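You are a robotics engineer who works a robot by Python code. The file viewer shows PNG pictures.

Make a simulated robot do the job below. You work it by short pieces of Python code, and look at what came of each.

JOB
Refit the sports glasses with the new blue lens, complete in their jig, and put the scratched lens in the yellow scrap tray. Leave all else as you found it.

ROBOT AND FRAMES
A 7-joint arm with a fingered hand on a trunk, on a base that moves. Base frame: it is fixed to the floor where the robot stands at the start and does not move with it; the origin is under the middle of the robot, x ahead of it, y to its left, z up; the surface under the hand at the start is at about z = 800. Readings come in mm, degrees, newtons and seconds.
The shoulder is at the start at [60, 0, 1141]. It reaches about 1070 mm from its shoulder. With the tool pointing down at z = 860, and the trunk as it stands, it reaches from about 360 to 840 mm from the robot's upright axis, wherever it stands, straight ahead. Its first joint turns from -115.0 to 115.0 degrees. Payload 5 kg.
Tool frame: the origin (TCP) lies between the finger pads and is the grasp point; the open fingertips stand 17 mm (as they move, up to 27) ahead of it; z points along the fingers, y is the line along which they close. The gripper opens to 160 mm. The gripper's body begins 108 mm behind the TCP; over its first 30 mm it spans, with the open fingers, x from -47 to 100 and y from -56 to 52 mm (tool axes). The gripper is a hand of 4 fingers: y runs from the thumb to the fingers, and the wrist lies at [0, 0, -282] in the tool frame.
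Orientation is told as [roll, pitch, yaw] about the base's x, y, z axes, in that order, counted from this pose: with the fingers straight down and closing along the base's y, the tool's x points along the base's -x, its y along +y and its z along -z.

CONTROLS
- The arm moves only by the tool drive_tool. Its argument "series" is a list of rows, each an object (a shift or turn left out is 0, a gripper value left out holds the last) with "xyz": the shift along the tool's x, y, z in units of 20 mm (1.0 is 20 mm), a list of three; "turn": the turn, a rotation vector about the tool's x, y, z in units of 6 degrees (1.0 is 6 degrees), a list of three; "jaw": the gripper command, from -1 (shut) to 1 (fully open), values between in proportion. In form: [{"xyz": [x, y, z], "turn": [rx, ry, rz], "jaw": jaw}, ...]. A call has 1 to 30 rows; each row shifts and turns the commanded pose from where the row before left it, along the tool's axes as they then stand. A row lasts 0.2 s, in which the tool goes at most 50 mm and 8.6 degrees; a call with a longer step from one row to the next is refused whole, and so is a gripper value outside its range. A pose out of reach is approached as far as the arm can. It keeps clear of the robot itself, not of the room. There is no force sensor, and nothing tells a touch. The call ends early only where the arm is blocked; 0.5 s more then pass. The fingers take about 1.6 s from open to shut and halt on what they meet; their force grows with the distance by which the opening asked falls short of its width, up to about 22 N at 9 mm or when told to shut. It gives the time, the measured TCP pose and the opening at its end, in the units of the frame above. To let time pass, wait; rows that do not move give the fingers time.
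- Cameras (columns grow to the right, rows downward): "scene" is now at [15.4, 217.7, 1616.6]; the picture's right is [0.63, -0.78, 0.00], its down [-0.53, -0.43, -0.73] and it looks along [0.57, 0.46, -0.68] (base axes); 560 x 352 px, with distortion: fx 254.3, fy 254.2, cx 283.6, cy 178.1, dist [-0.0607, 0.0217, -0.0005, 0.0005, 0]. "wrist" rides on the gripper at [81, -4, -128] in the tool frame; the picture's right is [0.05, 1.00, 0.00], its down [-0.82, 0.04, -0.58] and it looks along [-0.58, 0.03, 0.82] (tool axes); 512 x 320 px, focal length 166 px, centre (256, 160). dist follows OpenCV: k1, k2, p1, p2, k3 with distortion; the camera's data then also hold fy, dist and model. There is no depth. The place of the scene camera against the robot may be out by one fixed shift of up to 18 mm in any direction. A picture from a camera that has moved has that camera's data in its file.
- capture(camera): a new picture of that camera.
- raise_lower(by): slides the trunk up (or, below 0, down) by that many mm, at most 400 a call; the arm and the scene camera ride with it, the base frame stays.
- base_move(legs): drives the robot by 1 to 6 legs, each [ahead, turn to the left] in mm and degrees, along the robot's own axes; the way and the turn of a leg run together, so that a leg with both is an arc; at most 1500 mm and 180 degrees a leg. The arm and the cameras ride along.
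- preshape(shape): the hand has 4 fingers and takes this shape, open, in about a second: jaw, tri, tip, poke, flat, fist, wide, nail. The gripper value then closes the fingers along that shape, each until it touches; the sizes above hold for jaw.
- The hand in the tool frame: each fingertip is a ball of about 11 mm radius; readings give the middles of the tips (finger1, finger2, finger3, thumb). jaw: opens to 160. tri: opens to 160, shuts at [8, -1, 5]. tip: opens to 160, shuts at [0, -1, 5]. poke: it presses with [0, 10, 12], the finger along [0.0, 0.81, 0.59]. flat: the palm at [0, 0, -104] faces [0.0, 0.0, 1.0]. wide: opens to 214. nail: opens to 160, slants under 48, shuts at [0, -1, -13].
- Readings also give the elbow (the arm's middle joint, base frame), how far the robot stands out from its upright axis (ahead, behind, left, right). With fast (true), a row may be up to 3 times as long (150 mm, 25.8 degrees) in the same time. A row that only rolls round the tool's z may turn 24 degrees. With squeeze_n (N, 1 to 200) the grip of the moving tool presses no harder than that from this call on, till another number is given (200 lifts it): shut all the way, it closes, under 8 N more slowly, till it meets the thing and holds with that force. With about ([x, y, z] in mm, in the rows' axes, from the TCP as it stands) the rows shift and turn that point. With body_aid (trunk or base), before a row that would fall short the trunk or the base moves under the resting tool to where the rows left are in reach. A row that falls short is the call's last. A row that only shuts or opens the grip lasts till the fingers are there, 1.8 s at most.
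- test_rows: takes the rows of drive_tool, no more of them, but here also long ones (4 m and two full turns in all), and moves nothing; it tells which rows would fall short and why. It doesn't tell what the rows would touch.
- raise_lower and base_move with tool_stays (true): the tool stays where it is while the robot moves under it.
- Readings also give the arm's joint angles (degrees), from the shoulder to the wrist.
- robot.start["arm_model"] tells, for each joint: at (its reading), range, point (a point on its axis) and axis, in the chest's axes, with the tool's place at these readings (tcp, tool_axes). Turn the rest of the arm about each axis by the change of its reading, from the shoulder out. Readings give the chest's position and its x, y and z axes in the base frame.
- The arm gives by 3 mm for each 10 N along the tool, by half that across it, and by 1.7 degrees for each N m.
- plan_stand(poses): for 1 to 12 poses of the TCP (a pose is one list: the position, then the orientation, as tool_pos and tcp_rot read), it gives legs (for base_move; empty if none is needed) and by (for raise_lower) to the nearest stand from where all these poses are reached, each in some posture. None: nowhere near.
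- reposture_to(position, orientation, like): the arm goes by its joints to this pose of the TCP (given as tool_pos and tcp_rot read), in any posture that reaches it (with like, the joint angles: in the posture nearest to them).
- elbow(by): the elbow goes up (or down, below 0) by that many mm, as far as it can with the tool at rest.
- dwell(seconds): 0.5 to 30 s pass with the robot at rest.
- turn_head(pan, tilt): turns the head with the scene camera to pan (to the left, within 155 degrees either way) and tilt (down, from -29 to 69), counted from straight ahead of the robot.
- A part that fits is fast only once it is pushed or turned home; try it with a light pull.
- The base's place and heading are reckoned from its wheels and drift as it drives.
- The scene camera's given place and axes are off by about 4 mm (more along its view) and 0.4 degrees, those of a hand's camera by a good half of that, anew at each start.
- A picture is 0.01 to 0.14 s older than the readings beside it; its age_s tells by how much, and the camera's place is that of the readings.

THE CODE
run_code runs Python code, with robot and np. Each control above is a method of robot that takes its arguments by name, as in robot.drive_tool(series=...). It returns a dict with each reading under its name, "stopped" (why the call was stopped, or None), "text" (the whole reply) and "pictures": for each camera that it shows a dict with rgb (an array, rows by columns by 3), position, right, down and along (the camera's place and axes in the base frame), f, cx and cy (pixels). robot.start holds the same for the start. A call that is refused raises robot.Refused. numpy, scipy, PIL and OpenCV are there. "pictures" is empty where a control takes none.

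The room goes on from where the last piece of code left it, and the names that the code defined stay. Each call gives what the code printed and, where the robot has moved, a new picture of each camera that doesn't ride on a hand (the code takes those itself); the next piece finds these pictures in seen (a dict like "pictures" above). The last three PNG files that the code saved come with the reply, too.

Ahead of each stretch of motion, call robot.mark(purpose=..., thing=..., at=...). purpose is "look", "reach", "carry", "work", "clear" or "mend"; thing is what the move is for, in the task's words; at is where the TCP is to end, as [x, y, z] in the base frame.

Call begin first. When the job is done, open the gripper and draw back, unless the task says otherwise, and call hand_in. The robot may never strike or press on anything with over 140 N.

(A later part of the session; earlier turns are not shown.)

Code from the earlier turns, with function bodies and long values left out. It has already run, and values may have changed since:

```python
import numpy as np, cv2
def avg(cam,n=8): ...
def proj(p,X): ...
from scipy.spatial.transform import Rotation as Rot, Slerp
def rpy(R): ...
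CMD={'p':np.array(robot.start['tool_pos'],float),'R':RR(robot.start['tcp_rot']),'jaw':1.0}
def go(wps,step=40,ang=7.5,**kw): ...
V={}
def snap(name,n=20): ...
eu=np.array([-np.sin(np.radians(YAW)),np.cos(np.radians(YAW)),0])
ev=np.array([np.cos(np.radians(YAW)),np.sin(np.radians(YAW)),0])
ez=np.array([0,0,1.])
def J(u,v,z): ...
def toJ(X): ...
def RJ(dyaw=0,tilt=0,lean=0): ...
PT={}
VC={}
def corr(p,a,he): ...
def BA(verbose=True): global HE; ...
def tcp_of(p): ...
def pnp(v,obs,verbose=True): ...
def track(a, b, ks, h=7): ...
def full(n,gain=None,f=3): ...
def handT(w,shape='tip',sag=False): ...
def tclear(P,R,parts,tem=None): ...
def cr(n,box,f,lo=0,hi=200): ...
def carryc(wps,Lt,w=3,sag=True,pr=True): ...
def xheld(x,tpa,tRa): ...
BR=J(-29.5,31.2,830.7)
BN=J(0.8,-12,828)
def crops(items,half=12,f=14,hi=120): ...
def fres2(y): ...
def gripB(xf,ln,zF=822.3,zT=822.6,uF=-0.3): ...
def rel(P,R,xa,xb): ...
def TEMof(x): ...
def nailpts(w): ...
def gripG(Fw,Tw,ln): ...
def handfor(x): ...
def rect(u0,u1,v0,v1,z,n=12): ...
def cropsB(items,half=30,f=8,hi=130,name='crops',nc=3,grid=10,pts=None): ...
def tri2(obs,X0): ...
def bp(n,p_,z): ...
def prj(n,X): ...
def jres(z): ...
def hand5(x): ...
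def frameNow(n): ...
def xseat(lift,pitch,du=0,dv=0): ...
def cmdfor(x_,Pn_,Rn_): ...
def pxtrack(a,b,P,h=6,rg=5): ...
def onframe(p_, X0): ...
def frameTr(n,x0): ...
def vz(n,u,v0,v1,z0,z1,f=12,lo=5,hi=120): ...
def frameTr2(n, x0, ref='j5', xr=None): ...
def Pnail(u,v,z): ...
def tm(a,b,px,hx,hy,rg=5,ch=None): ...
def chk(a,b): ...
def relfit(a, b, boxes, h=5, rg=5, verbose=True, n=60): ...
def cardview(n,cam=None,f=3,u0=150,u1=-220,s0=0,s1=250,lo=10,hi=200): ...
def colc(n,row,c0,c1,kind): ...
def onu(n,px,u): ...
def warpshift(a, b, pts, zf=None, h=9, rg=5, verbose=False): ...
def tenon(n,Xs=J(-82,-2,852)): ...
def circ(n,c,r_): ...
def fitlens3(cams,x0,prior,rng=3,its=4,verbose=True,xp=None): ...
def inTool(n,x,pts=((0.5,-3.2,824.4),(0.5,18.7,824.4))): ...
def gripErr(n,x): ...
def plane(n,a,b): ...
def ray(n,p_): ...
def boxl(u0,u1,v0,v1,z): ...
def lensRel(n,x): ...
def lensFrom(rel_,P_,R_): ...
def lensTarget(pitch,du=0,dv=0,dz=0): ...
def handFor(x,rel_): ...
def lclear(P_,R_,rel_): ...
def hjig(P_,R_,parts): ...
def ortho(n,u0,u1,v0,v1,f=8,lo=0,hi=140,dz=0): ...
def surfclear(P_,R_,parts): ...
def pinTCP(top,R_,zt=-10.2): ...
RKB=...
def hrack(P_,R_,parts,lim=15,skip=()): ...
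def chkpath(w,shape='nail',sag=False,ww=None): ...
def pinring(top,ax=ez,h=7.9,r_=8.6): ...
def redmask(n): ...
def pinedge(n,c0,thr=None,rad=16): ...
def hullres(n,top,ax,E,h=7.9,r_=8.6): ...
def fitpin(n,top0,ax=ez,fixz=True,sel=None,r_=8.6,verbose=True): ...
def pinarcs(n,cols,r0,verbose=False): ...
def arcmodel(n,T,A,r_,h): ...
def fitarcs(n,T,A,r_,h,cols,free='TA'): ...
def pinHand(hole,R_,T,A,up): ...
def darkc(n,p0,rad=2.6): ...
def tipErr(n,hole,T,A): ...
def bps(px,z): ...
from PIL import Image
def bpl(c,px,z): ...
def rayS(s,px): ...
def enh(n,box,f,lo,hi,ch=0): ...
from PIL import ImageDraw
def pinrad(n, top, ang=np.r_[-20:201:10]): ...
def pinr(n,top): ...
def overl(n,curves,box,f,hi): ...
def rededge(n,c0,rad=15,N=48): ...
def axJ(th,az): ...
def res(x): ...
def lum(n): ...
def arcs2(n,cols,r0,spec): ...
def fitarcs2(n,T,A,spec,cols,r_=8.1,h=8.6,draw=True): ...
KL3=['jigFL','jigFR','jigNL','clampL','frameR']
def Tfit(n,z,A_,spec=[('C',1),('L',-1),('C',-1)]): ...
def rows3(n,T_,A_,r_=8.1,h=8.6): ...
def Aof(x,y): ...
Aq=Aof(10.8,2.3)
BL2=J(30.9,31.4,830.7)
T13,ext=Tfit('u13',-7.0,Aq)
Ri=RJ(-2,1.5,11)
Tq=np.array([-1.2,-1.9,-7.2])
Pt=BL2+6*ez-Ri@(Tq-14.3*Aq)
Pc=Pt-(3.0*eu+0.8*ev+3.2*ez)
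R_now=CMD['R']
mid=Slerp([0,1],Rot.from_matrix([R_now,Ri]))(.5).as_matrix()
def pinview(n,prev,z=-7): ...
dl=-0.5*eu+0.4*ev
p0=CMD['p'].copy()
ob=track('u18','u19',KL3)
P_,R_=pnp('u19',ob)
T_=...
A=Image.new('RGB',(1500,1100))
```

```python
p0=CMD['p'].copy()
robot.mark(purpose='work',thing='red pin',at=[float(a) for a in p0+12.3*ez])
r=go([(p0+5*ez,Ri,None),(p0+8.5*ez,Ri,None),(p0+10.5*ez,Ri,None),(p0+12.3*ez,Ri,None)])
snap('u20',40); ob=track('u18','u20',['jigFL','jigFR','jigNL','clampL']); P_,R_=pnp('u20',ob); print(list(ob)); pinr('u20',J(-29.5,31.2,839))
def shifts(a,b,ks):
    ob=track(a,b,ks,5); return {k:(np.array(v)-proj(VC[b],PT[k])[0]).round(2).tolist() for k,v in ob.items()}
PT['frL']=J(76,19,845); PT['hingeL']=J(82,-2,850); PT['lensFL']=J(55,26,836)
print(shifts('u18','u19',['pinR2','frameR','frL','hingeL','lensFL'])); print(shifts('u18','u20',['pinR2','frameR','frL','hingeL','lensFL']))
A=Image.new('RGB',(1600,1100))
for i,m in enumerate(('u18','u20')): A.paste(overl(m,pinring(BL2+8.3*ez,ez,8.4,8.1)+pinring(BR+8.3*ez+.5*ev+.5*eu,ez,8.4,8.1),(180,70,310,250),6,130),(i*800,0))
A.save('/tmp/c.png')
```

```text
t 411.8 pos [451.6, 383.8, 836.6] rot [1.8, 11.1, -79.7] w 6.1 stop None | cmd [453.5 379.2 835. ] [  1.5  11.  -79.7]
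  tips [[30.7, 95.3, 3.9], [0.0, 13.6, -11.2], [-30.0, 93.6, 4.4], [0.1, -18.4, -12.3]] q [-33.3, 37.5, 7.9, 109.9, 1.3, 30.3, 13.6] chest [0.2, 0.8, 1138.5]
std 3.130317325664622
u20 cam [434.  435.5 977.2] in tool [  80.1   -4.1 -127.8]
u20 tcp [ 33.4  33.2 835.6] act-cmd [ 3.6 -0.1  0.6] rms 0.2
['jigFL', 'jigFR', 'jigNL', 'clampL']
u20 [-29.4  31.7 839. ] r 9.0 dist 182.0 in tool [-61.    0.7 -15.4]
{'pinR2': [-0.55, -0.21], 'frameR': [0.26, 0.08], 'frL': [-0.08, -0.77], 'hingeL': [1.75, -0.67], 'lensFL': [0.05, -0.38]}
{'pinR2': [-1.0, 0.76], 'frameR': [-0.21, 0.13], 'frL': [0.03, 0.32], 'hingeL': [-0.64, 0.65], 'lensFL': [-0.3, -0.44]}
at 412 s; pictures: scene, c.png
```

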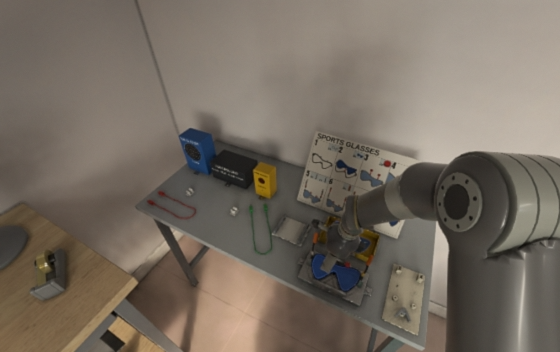

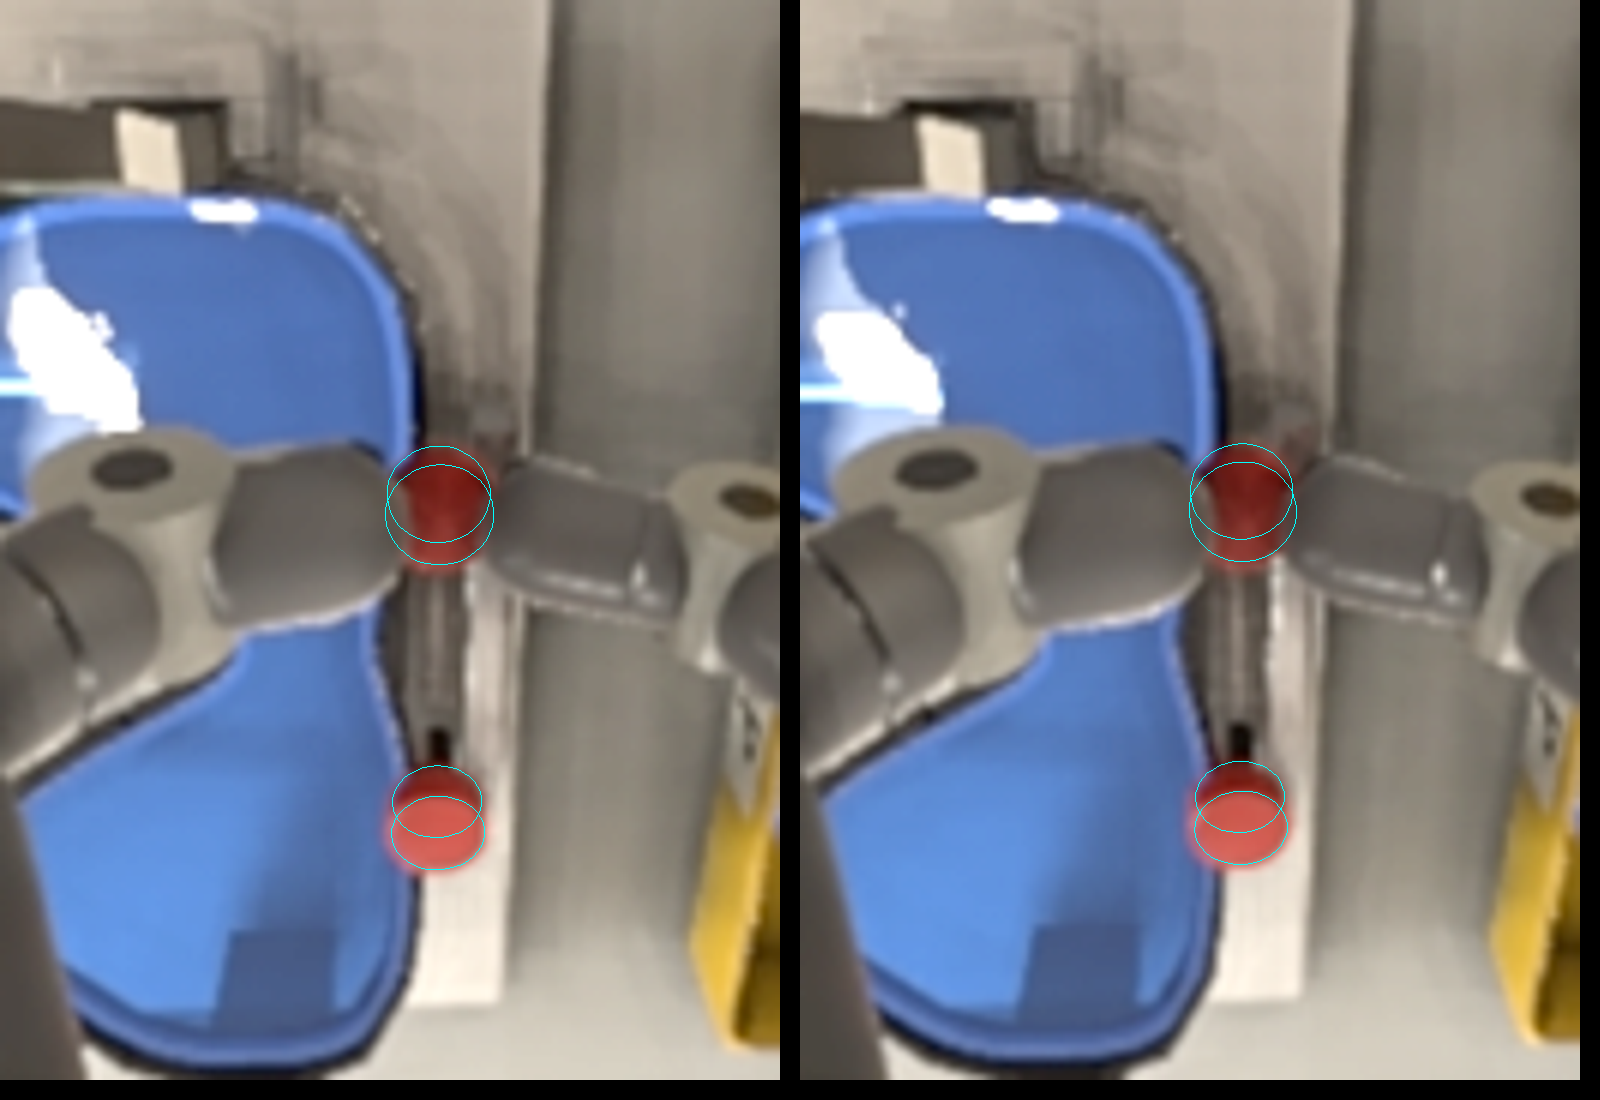

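```python
V['su20']=avg('scene',20)
p0=CMD['p'].copy()
r=go([(p0+1.3*ez,Ri,None),(p0+2.6*ez,Ri,None)])
snap('u21',40); ob=track('u18','u21',['jigFL','jigFR','jigNL','clampL']); P_,R_=pnp('u21',ob); print(list(ob)); pinr('u21',J(-29.5,31.2,839))
print(shifts('u18','u21',['pinR2','frameR','frL','hingeL','lensFL']))
V['su21']=avg('scene',20)
A=Image.new('RGB',(1500,1200))
for i,m in enumerate(('u18','u19','u20','u21')):
    A.paste(overl(m,[np.array([J(82,-2,850),J(82,-2,960)])]+pinring(BL2+8.3*ez,ez,8.4,8.1)+pinring(BR+8.3*ez+.5*ev+.5*eu,ez,8.4,8.1),(40,60,290,260),3,130),((i%2)*750,(i//2)*600))
A.save('/tmp/c.png')
```

```text
std 0.7591322312677242
t 412.7 pos [453.0, 381.6, 839.4] rot [1.8, 11.1, -79.7] w 6.7 stop None | cmd [453.5 379.2 837.6] [  1.5  11.  -79.7]
  tips [[30.1, 93.8, 4.8], [0.0, 13.6, -11.2], [-30.0, 93.6, 4.4], [0.1, -18.4, -12.3]] q [-33.3, 37.3, 7.9, 109.8, 1.2, 30.7, 13.5] chest [0.1, 0.8, 1138.5]
std 2.960240428728315
u21 cam [433.5 436.8 979.3] in tool [  83.6   -5.3 -126.4]
u21 tcp [ 33.5  33.6 838. ] act-cmd [3.7 0.2 0.4] rms 0.15
['jigFL', 'jigFR', 'jigNL', 'clampL']
u21 [-30.7  31.6 839. ] r 8.83 dist 184.0 in tool [-62.8   0.2 -13.3]
{'pinR2': [-0.74, 1.49], 'frameR': [-0.04, 0.52], 'frL': [0.41, 0.92], 'lensFL': [0.03, -0.11]}
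std 0.7593390021407388
at 413 s; pictures: scene, c.png
```

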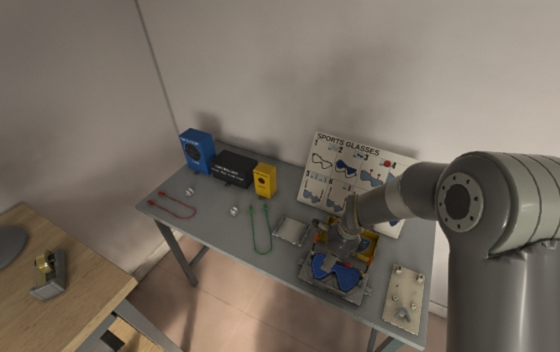

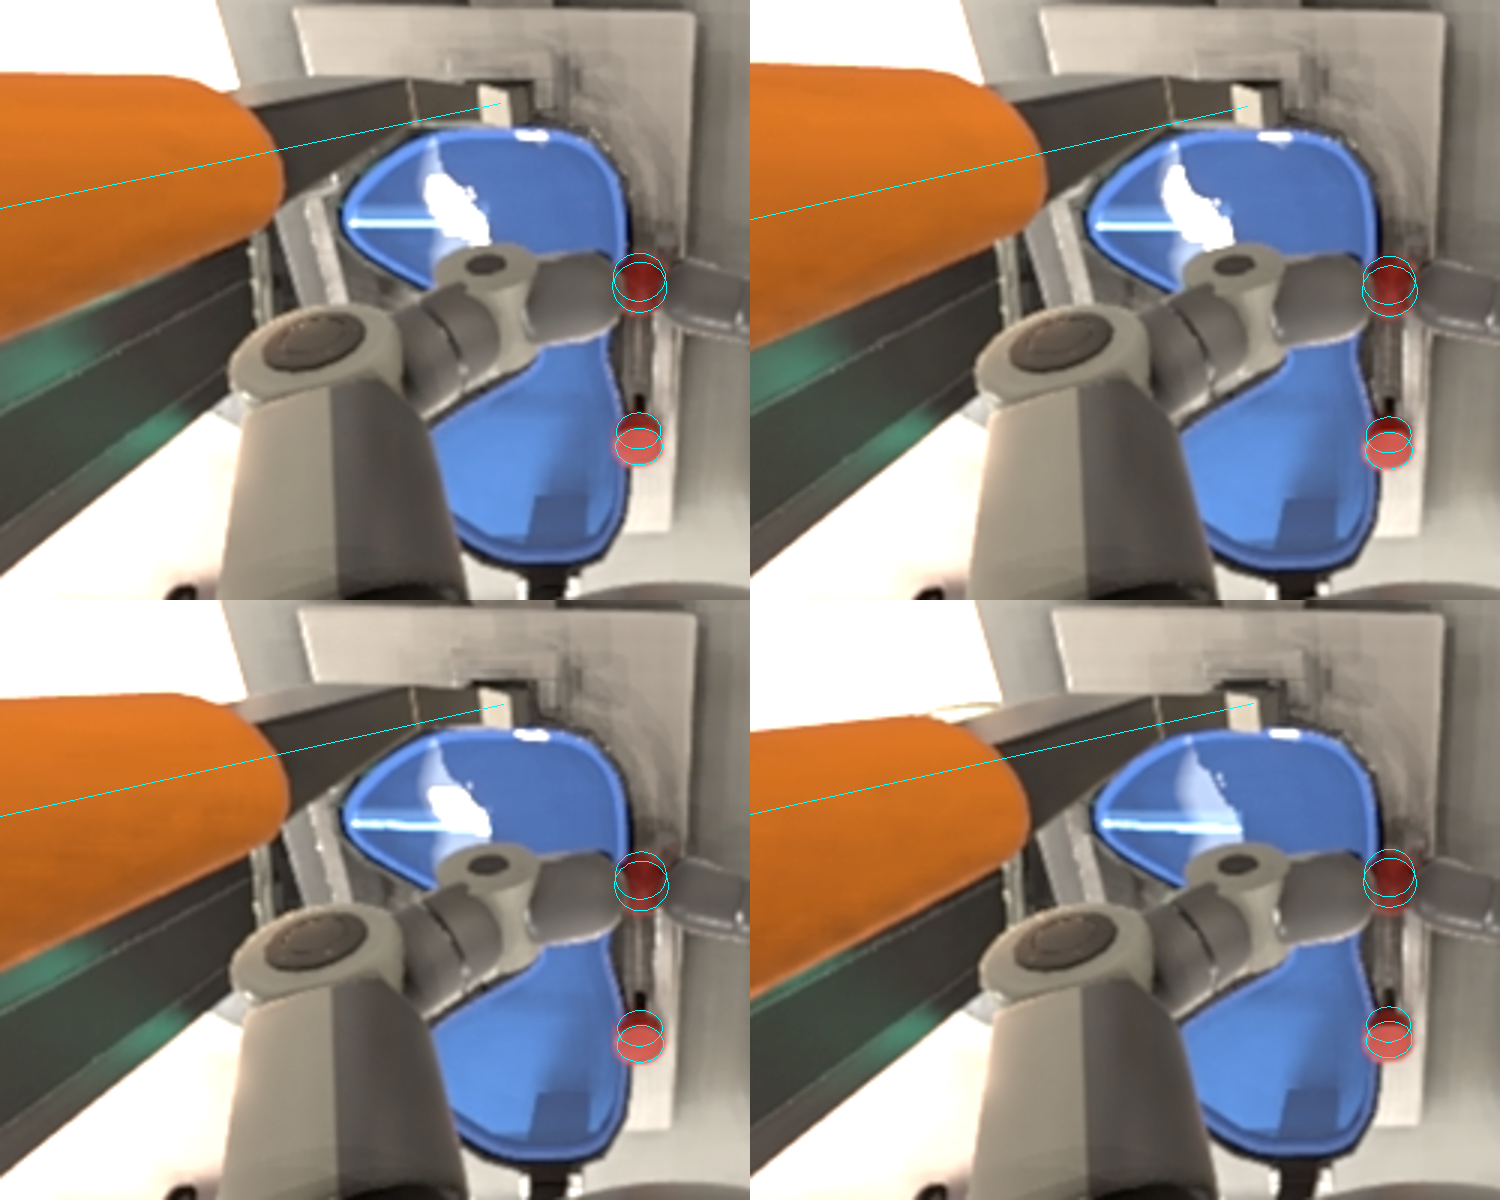

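```python
p0=CMD['p'].copy()
robot.mark(purpose='clear',thing='red pin',at=[float(a) for a in p0-5.6*ez])
r=go([(p0-2*ez,Ri,None),(p0-4*ez,Ri,None),(p0-6*ez,Ri,None),(p0-6*ez,Ri,14/80-1),(p0-5.7*ez,Ri,19/80-1),(p0-5.4*ez,Ri,24/80-1),(p0-5*ez,Ri,29/80-1)])
snap('u22',50); ob=track('u18','u22',['jigFL','jigFR','jigNL','clampL']); P_,R_=pnp('u22',ob); print(list(ob)); pinr('u22',J(-29.5,31.2,839))
print(shifts('u18','u22',['pinR2','frameR','frL','hingeL','lensFL']))
for z in (839,841): pinr('u22',J(30.9,31.4,z))
A=Image.new('RGB',(1500,1100))
for i,m in enumerate(('b10','u22')): A.paste(overl(m,pinring(BL2+8.3*ez,ez,8.4,8.1)+pinring(BR+8.3*ez+.5*ev+.5*eu,ez,8.4,8.1),(226,136,281,220),13,130),(i*750,0))
A.save('/tmp/c.png'); full('u22')
```

```text
t 415.3 pos [453.0, 382.2, 832.8] rot [1.7, 11.0, -79.7] w 27.5 stop None | cmd [453.5 379.2 832.6] [  1.5  11.  -79.7]
  tips [[30.2, 124.1, -14.6], [-0.3, 24.7, -11.6], [-29.8, 122.8, -12.6], [-0.2, -27.5, -14.1]] q [-33.3, 37.8, 7.9, 109.9, 1.4, 30.0, 13.6] chest [0.0, 0.6, 1138.5]
std 3.450515162638386
u22 cam [434.  435.5 974.7] in tool [  81.9   -5.3 -128.9]
u22 tcp [ 33.3  32.8 833.2] act-cmd [ 3.5 -0.6  0.5] rms 0.16
['jigFL', 'jigFR', 'jigNL', 'clampL']
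u22 [-29.3  31.7 839. ] r 8.77 dist 180.0 in tool [-60.3   1.2 -17.7]
{'pinR2': [-0.13, -0.05], 'frameR': [0.06, 0.0], 'frL': [0.93, 0.3], 'hingeL': [0.67, -0.36], 'lensFL': [-0.1, -2.06]}
u22 [ 30.6  31.6 839. ] r 8.68 dist 148.0 in tool [-1.5 -0.9 -6.3]
u22 [ 31.5  31.5 841. ] r 8.56 dist 145.0 in tool [-0.3 -1.  -8.1]
at 415 s; pictures: scene, c.png, full.png
```

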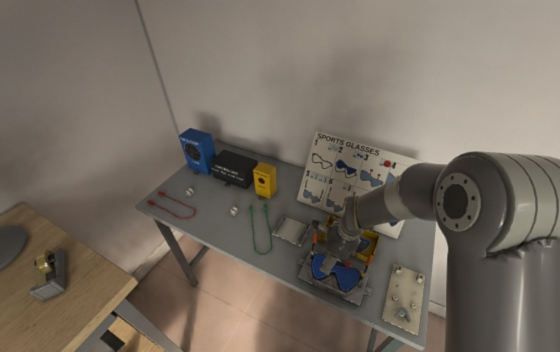

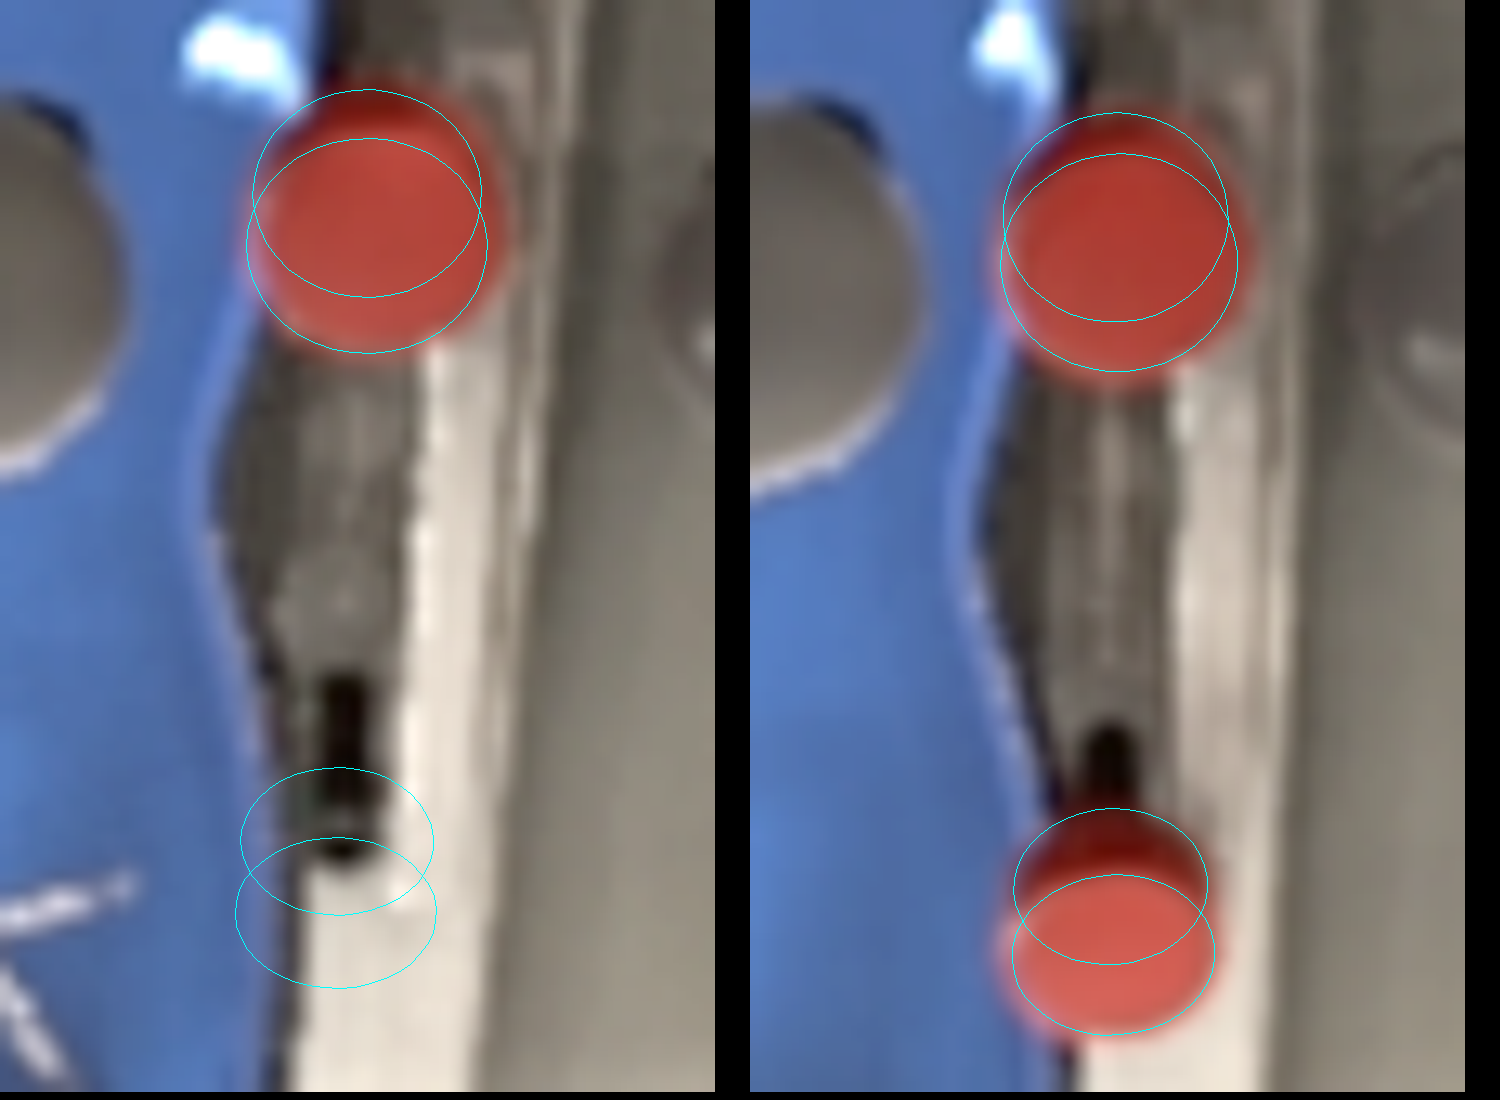

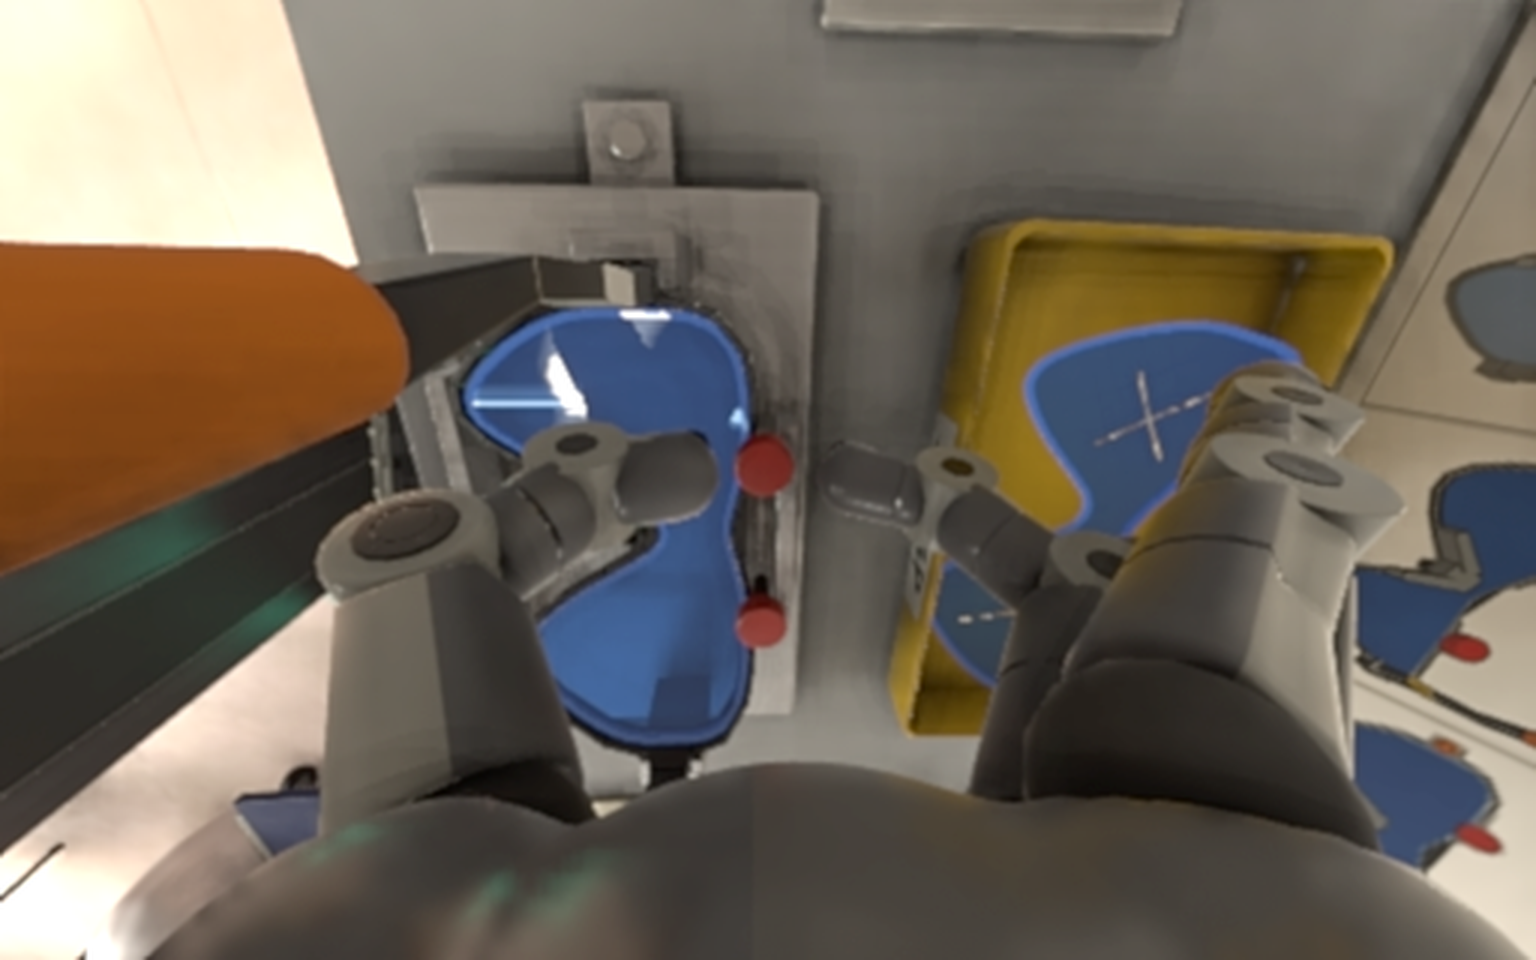

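```python
A=Image.new('RGB',(1600,1200)); d=ImageDraw.Draw(A)
for i in range(12):
    n='n%d'%(i+1); im=V[n]['rgb']; hi=np.percentile(im[110:210,200:300],98)
    A.paste(cr(n,(196,105,296,205),4,0,hi),((i%4)*400,(i//4)*400)); d.text(((i%4)*400+3,(i//4)*400+3),n,fill=(255,255,0))
    t=V[n]['tips']; P_=tcp_of(VC[n])[0] if n in VC else V[n]['tp']; print(n,toJ(P_).round(1),'cmd',toJ(V[n]['cp']).round(1),rpy(V[n]['tR']).round(1),t[[1,3]].round(0).tolist(),t[0].round(0))
A.save('/tmp/c.png'); full('n2')
```

```text
n1 [  0.7  -9.7 903.8] cmd [  0. -10. 905.] [  6.2   3.  -74.6] [[-0.0, 28.0, -12.0], [0.0, -31.0, -14.0]] [ 31. 126. -15.]
n2 [  2.1  -8.4 847.6] cmd [  0.8 -10.  849. ] [  2.1  -0.2 -72.3] [[-0.0, 28.0, -12.0], [0.0, -31.0, -14.0]] [ 31. 126. -15.]
n3 [  0.6 -11.2 828.2] cmd [  0.6 -11.5 828. ] [  2.1  -0.2 -72.4] [[-0.0, 28.0, -12.0], [0.0, -31.0, -14.0]] [ 31. 126. -15.]
n4 [  1.4 -11.8 829.3] cmd [  0.6 -11.5 828. ] [  2.2  -0.1 -72.4] [[-0.0, 22.0, -11.0], [-0.0, -18.0, -13.0]] [ 31. 126. -15.]
n5 [  0.1  -8.8 851. ] cmd [  0.6  -9.5 852. ] [  2.2  -0.1 -72.4] [[1.0, 20.0, -12.0], [0.0, -15.0, -14.0]] [ 31. 100.   3.]
n6 [  0.2  -9.8 884.8] cmd [  0.6  -9.5 885. ] [  2.2  -0.1 -72.4] [[1.0, 20.0, -12.0], [0.0, -15.0, -14.0]] [ 31. 100.   3.]
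n7 [-226.5  -32.   851.2] cmd [-225.8  -32.6  852.3] [ 16.9  -2.6 -74.1] [[1.0, 20.0, -12.0], [0.0, -15.0, -14.0]] [30. 93.  5.]
n8 [-225.3  -33.4  828.5] cmd [-225.1  -33.8  828.8] [ 16.9  -2.6 -74. ] [[1.0, 20.0, -12.0], [0.0, -16.0, -12.0]] [30. 93.  5.]
n9 [-223.3  -33.8  820.3] cmd [-223.5  -34.6  820.8] [ 16.9  -2.6 -74.1] [[1.0, 20.0, -12.0], [0.0, -16.0, -12.0]] [30. 93.  5.]
n10 [-223.9  -33.7  817.3] cmd [-223.5  -34.6  816.8] [ 16.9  -2.6 -74. ] [[1.0, 20.0, -12.0], [0.0, -16.0, -12.0]] [30. 93.  5.]
n11 [-223.5  -33.8  816. ] cmd [-223.5  -34.6  814.8] [ 17.   -2.6 -74.1] [[1.0, 20.0, -12.0], [0.0, -16.0, -13.0]] [30. 95.  5.]
n12 [-223.8  -34.3  865.4] cmd [-223.5  -34.6  864.8] [ 17.   -2.6 -74.1] [[1.0, 28.0, -13.0], [-0.0, -29.0, -14.0]] [ 30. 122. -12.]
at 415 s; pictures: c.png, full.png
```

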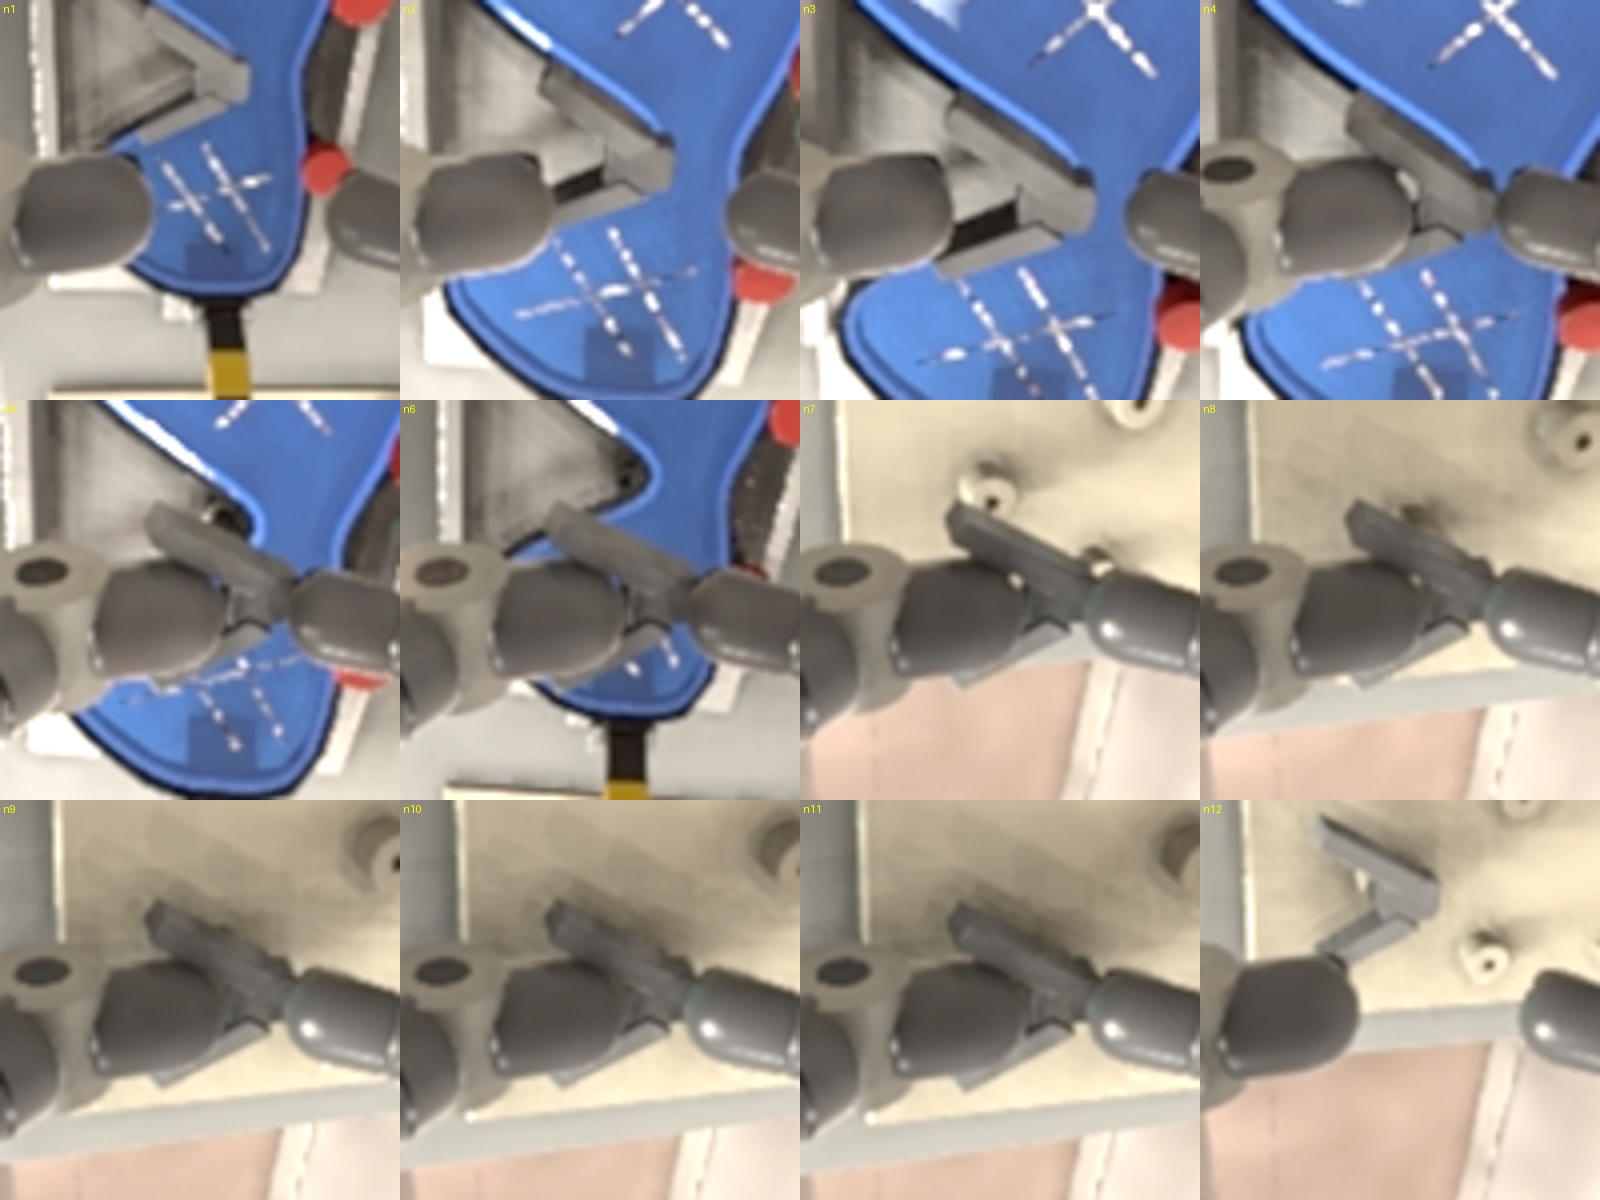

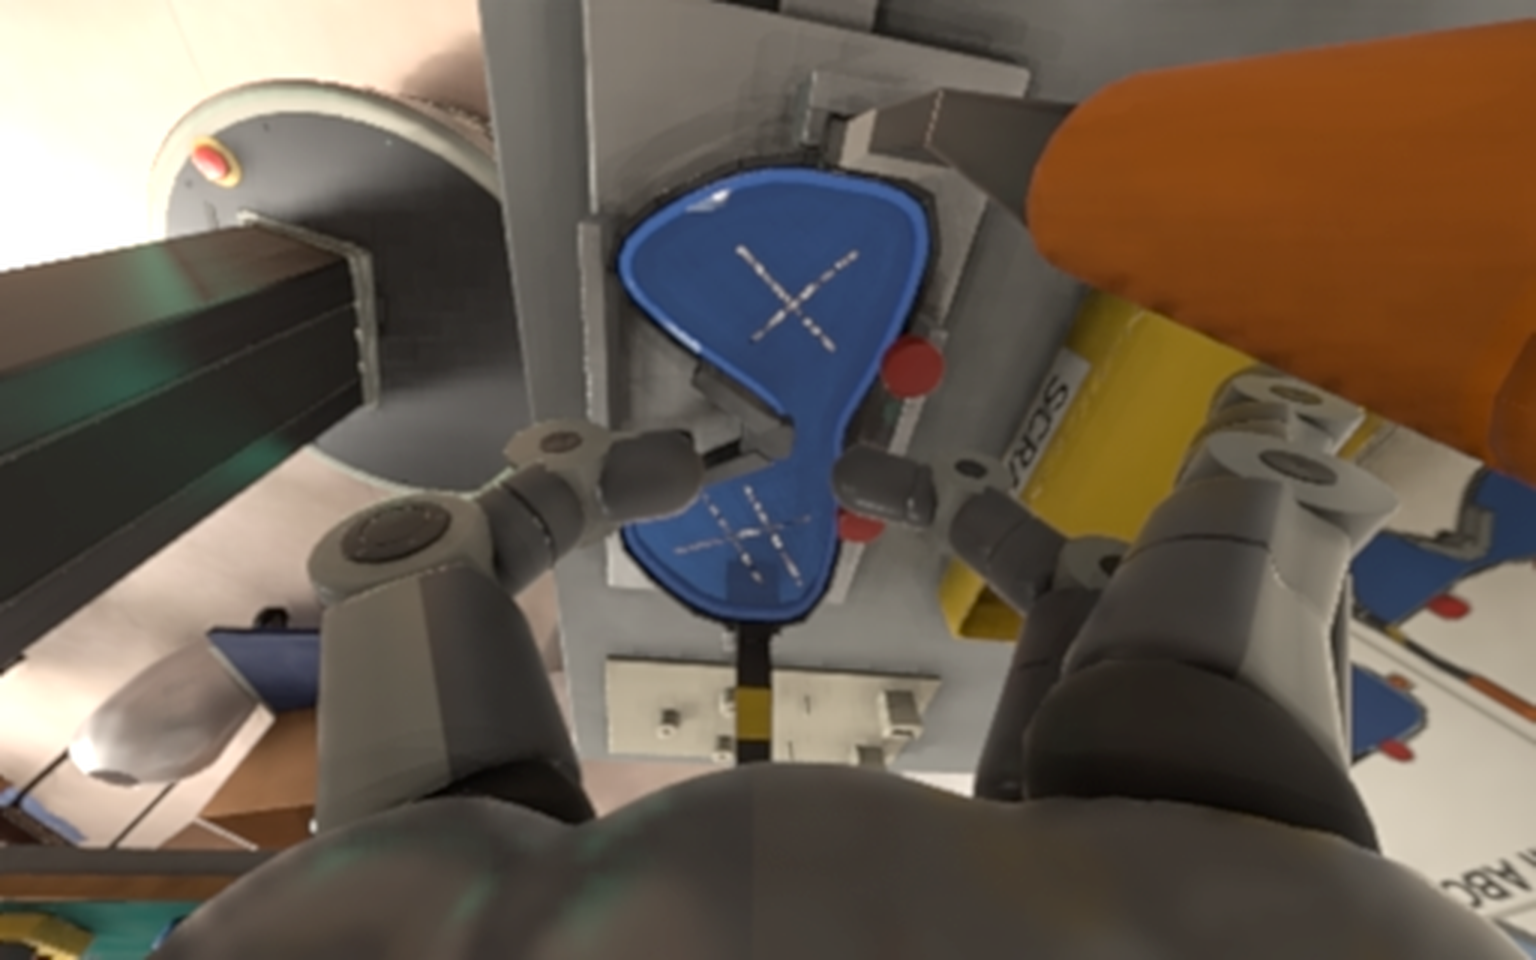

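```python
A=Image.new('RGB',(1600,1200)); d=ImageDraw.Draw(A)
SA=J(-224.2,-34.6,815.1)
for i,(n,X) in enumerate([('n3',BN),('n4',BN),('n12',SA),('q1',SA),('q4',SA),('a14',SA)]):
    cc=proj(VC[n],X+5*ez-5*ev)[0].astype(int); box=(cc[0]-33,cc[1]-37,cc[0]+33,cc[1]+38); im=V[n]['rgb'][box[1]:box[3],box[0]:box[2]]
    A.paste(cr(n,box,8,np.percentile(im,1),np.percentile(im,90)),((i%3)*533,(i//3)*600)); d.text(((i%3)*533+3,(i//3)*600+3),n+str(box),fill=(255,255,0))
A.save('/tmp/c.png'); print(RKB)
A=Image.new('RGB',(1500,750)); A.paste(cr('su21',(380,290,430,340),15,0,220),(0,0)); A.paste(cr('sq1',(385,165,425,205),18,0,220),(770,0)); A.save('/tmp/d.png')
```

```text
Traceback (most recent call last):
  File "code417", line 4, in <module>
    cc=proj(VC[n],X+5*ez-5*ev)[0].astype(int); box=(cc[0]-33,cc[1]-37,cc[0]+33,cc[1]+38); im=V[n]['rgb'][box[1]:box[3],box[0]:box[2]]
            ~~^^^
KeyError: 'n4'
at 415 s; pictures: none, as the robot has not moved
```

```python
for n in V:
    if n not in VC and 'tR' in V[n]: VC[n]=corr(V[n],np.zeros(6),HE)
A=Image.new('RGB',(1600,1200)); d=ImageDraw.Draw(A)
for i,(n,X) in enumerate([('n3',BN),('n4',BN),('n12',SA),('q1',SA),('q4',SA),('a14',SA)]):
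    cc=proj(VC[n],X+5*ez-5*ev)[0].astype(int); box=(int(cc[0]-33),int(cc[1]-37),int(cc[0]+33),int(cc[1]+38)); im=V[n]['rgb'][box[1]:box[3],box[0]:box[2]]
    A.paste(cr(n,box,8,np.percentile(im,1),np.percentile(im,90)),((i%3)*533,(i//3)*600)); d.text(((i%3)*533+3,(i//3)*600+3),n+str(box),fill=(255,255,0))
A.save('/tmp/c.png'); print(RKB)
A=Image.new('RGB',(1500,750)); A.paste(cr('su21',(380,290,430,340),15,0,220),(0,0)); A.paste(cr('sq1',(385,165,425,205),18,0,220),(770,0)); A.save('/tmp/d.png')
```

```text
{'plate': ((-276, -73, 797), (-172, 127, 802.5)), 'nose': ((-248, -58, 802), (-201, -21, 826.5)), 'sockR': ((-258, -4, 802), (-246, 8, 815.2)), 'sqL': ((-199, 92, 802), (-183, 112, 826.5)), 'sqR': ((-266, 92, 802), (-250, 112, 826.5)), 'pegL': ((-198, 46, 802), (-194, 50, 828)), 'pegR': ((-254, 46, 802), (-250, 50, 828)), 'table': ((-293, -96, 760), (900, 450, 797))}
at 415 s; pictures: c.png, d.png
```

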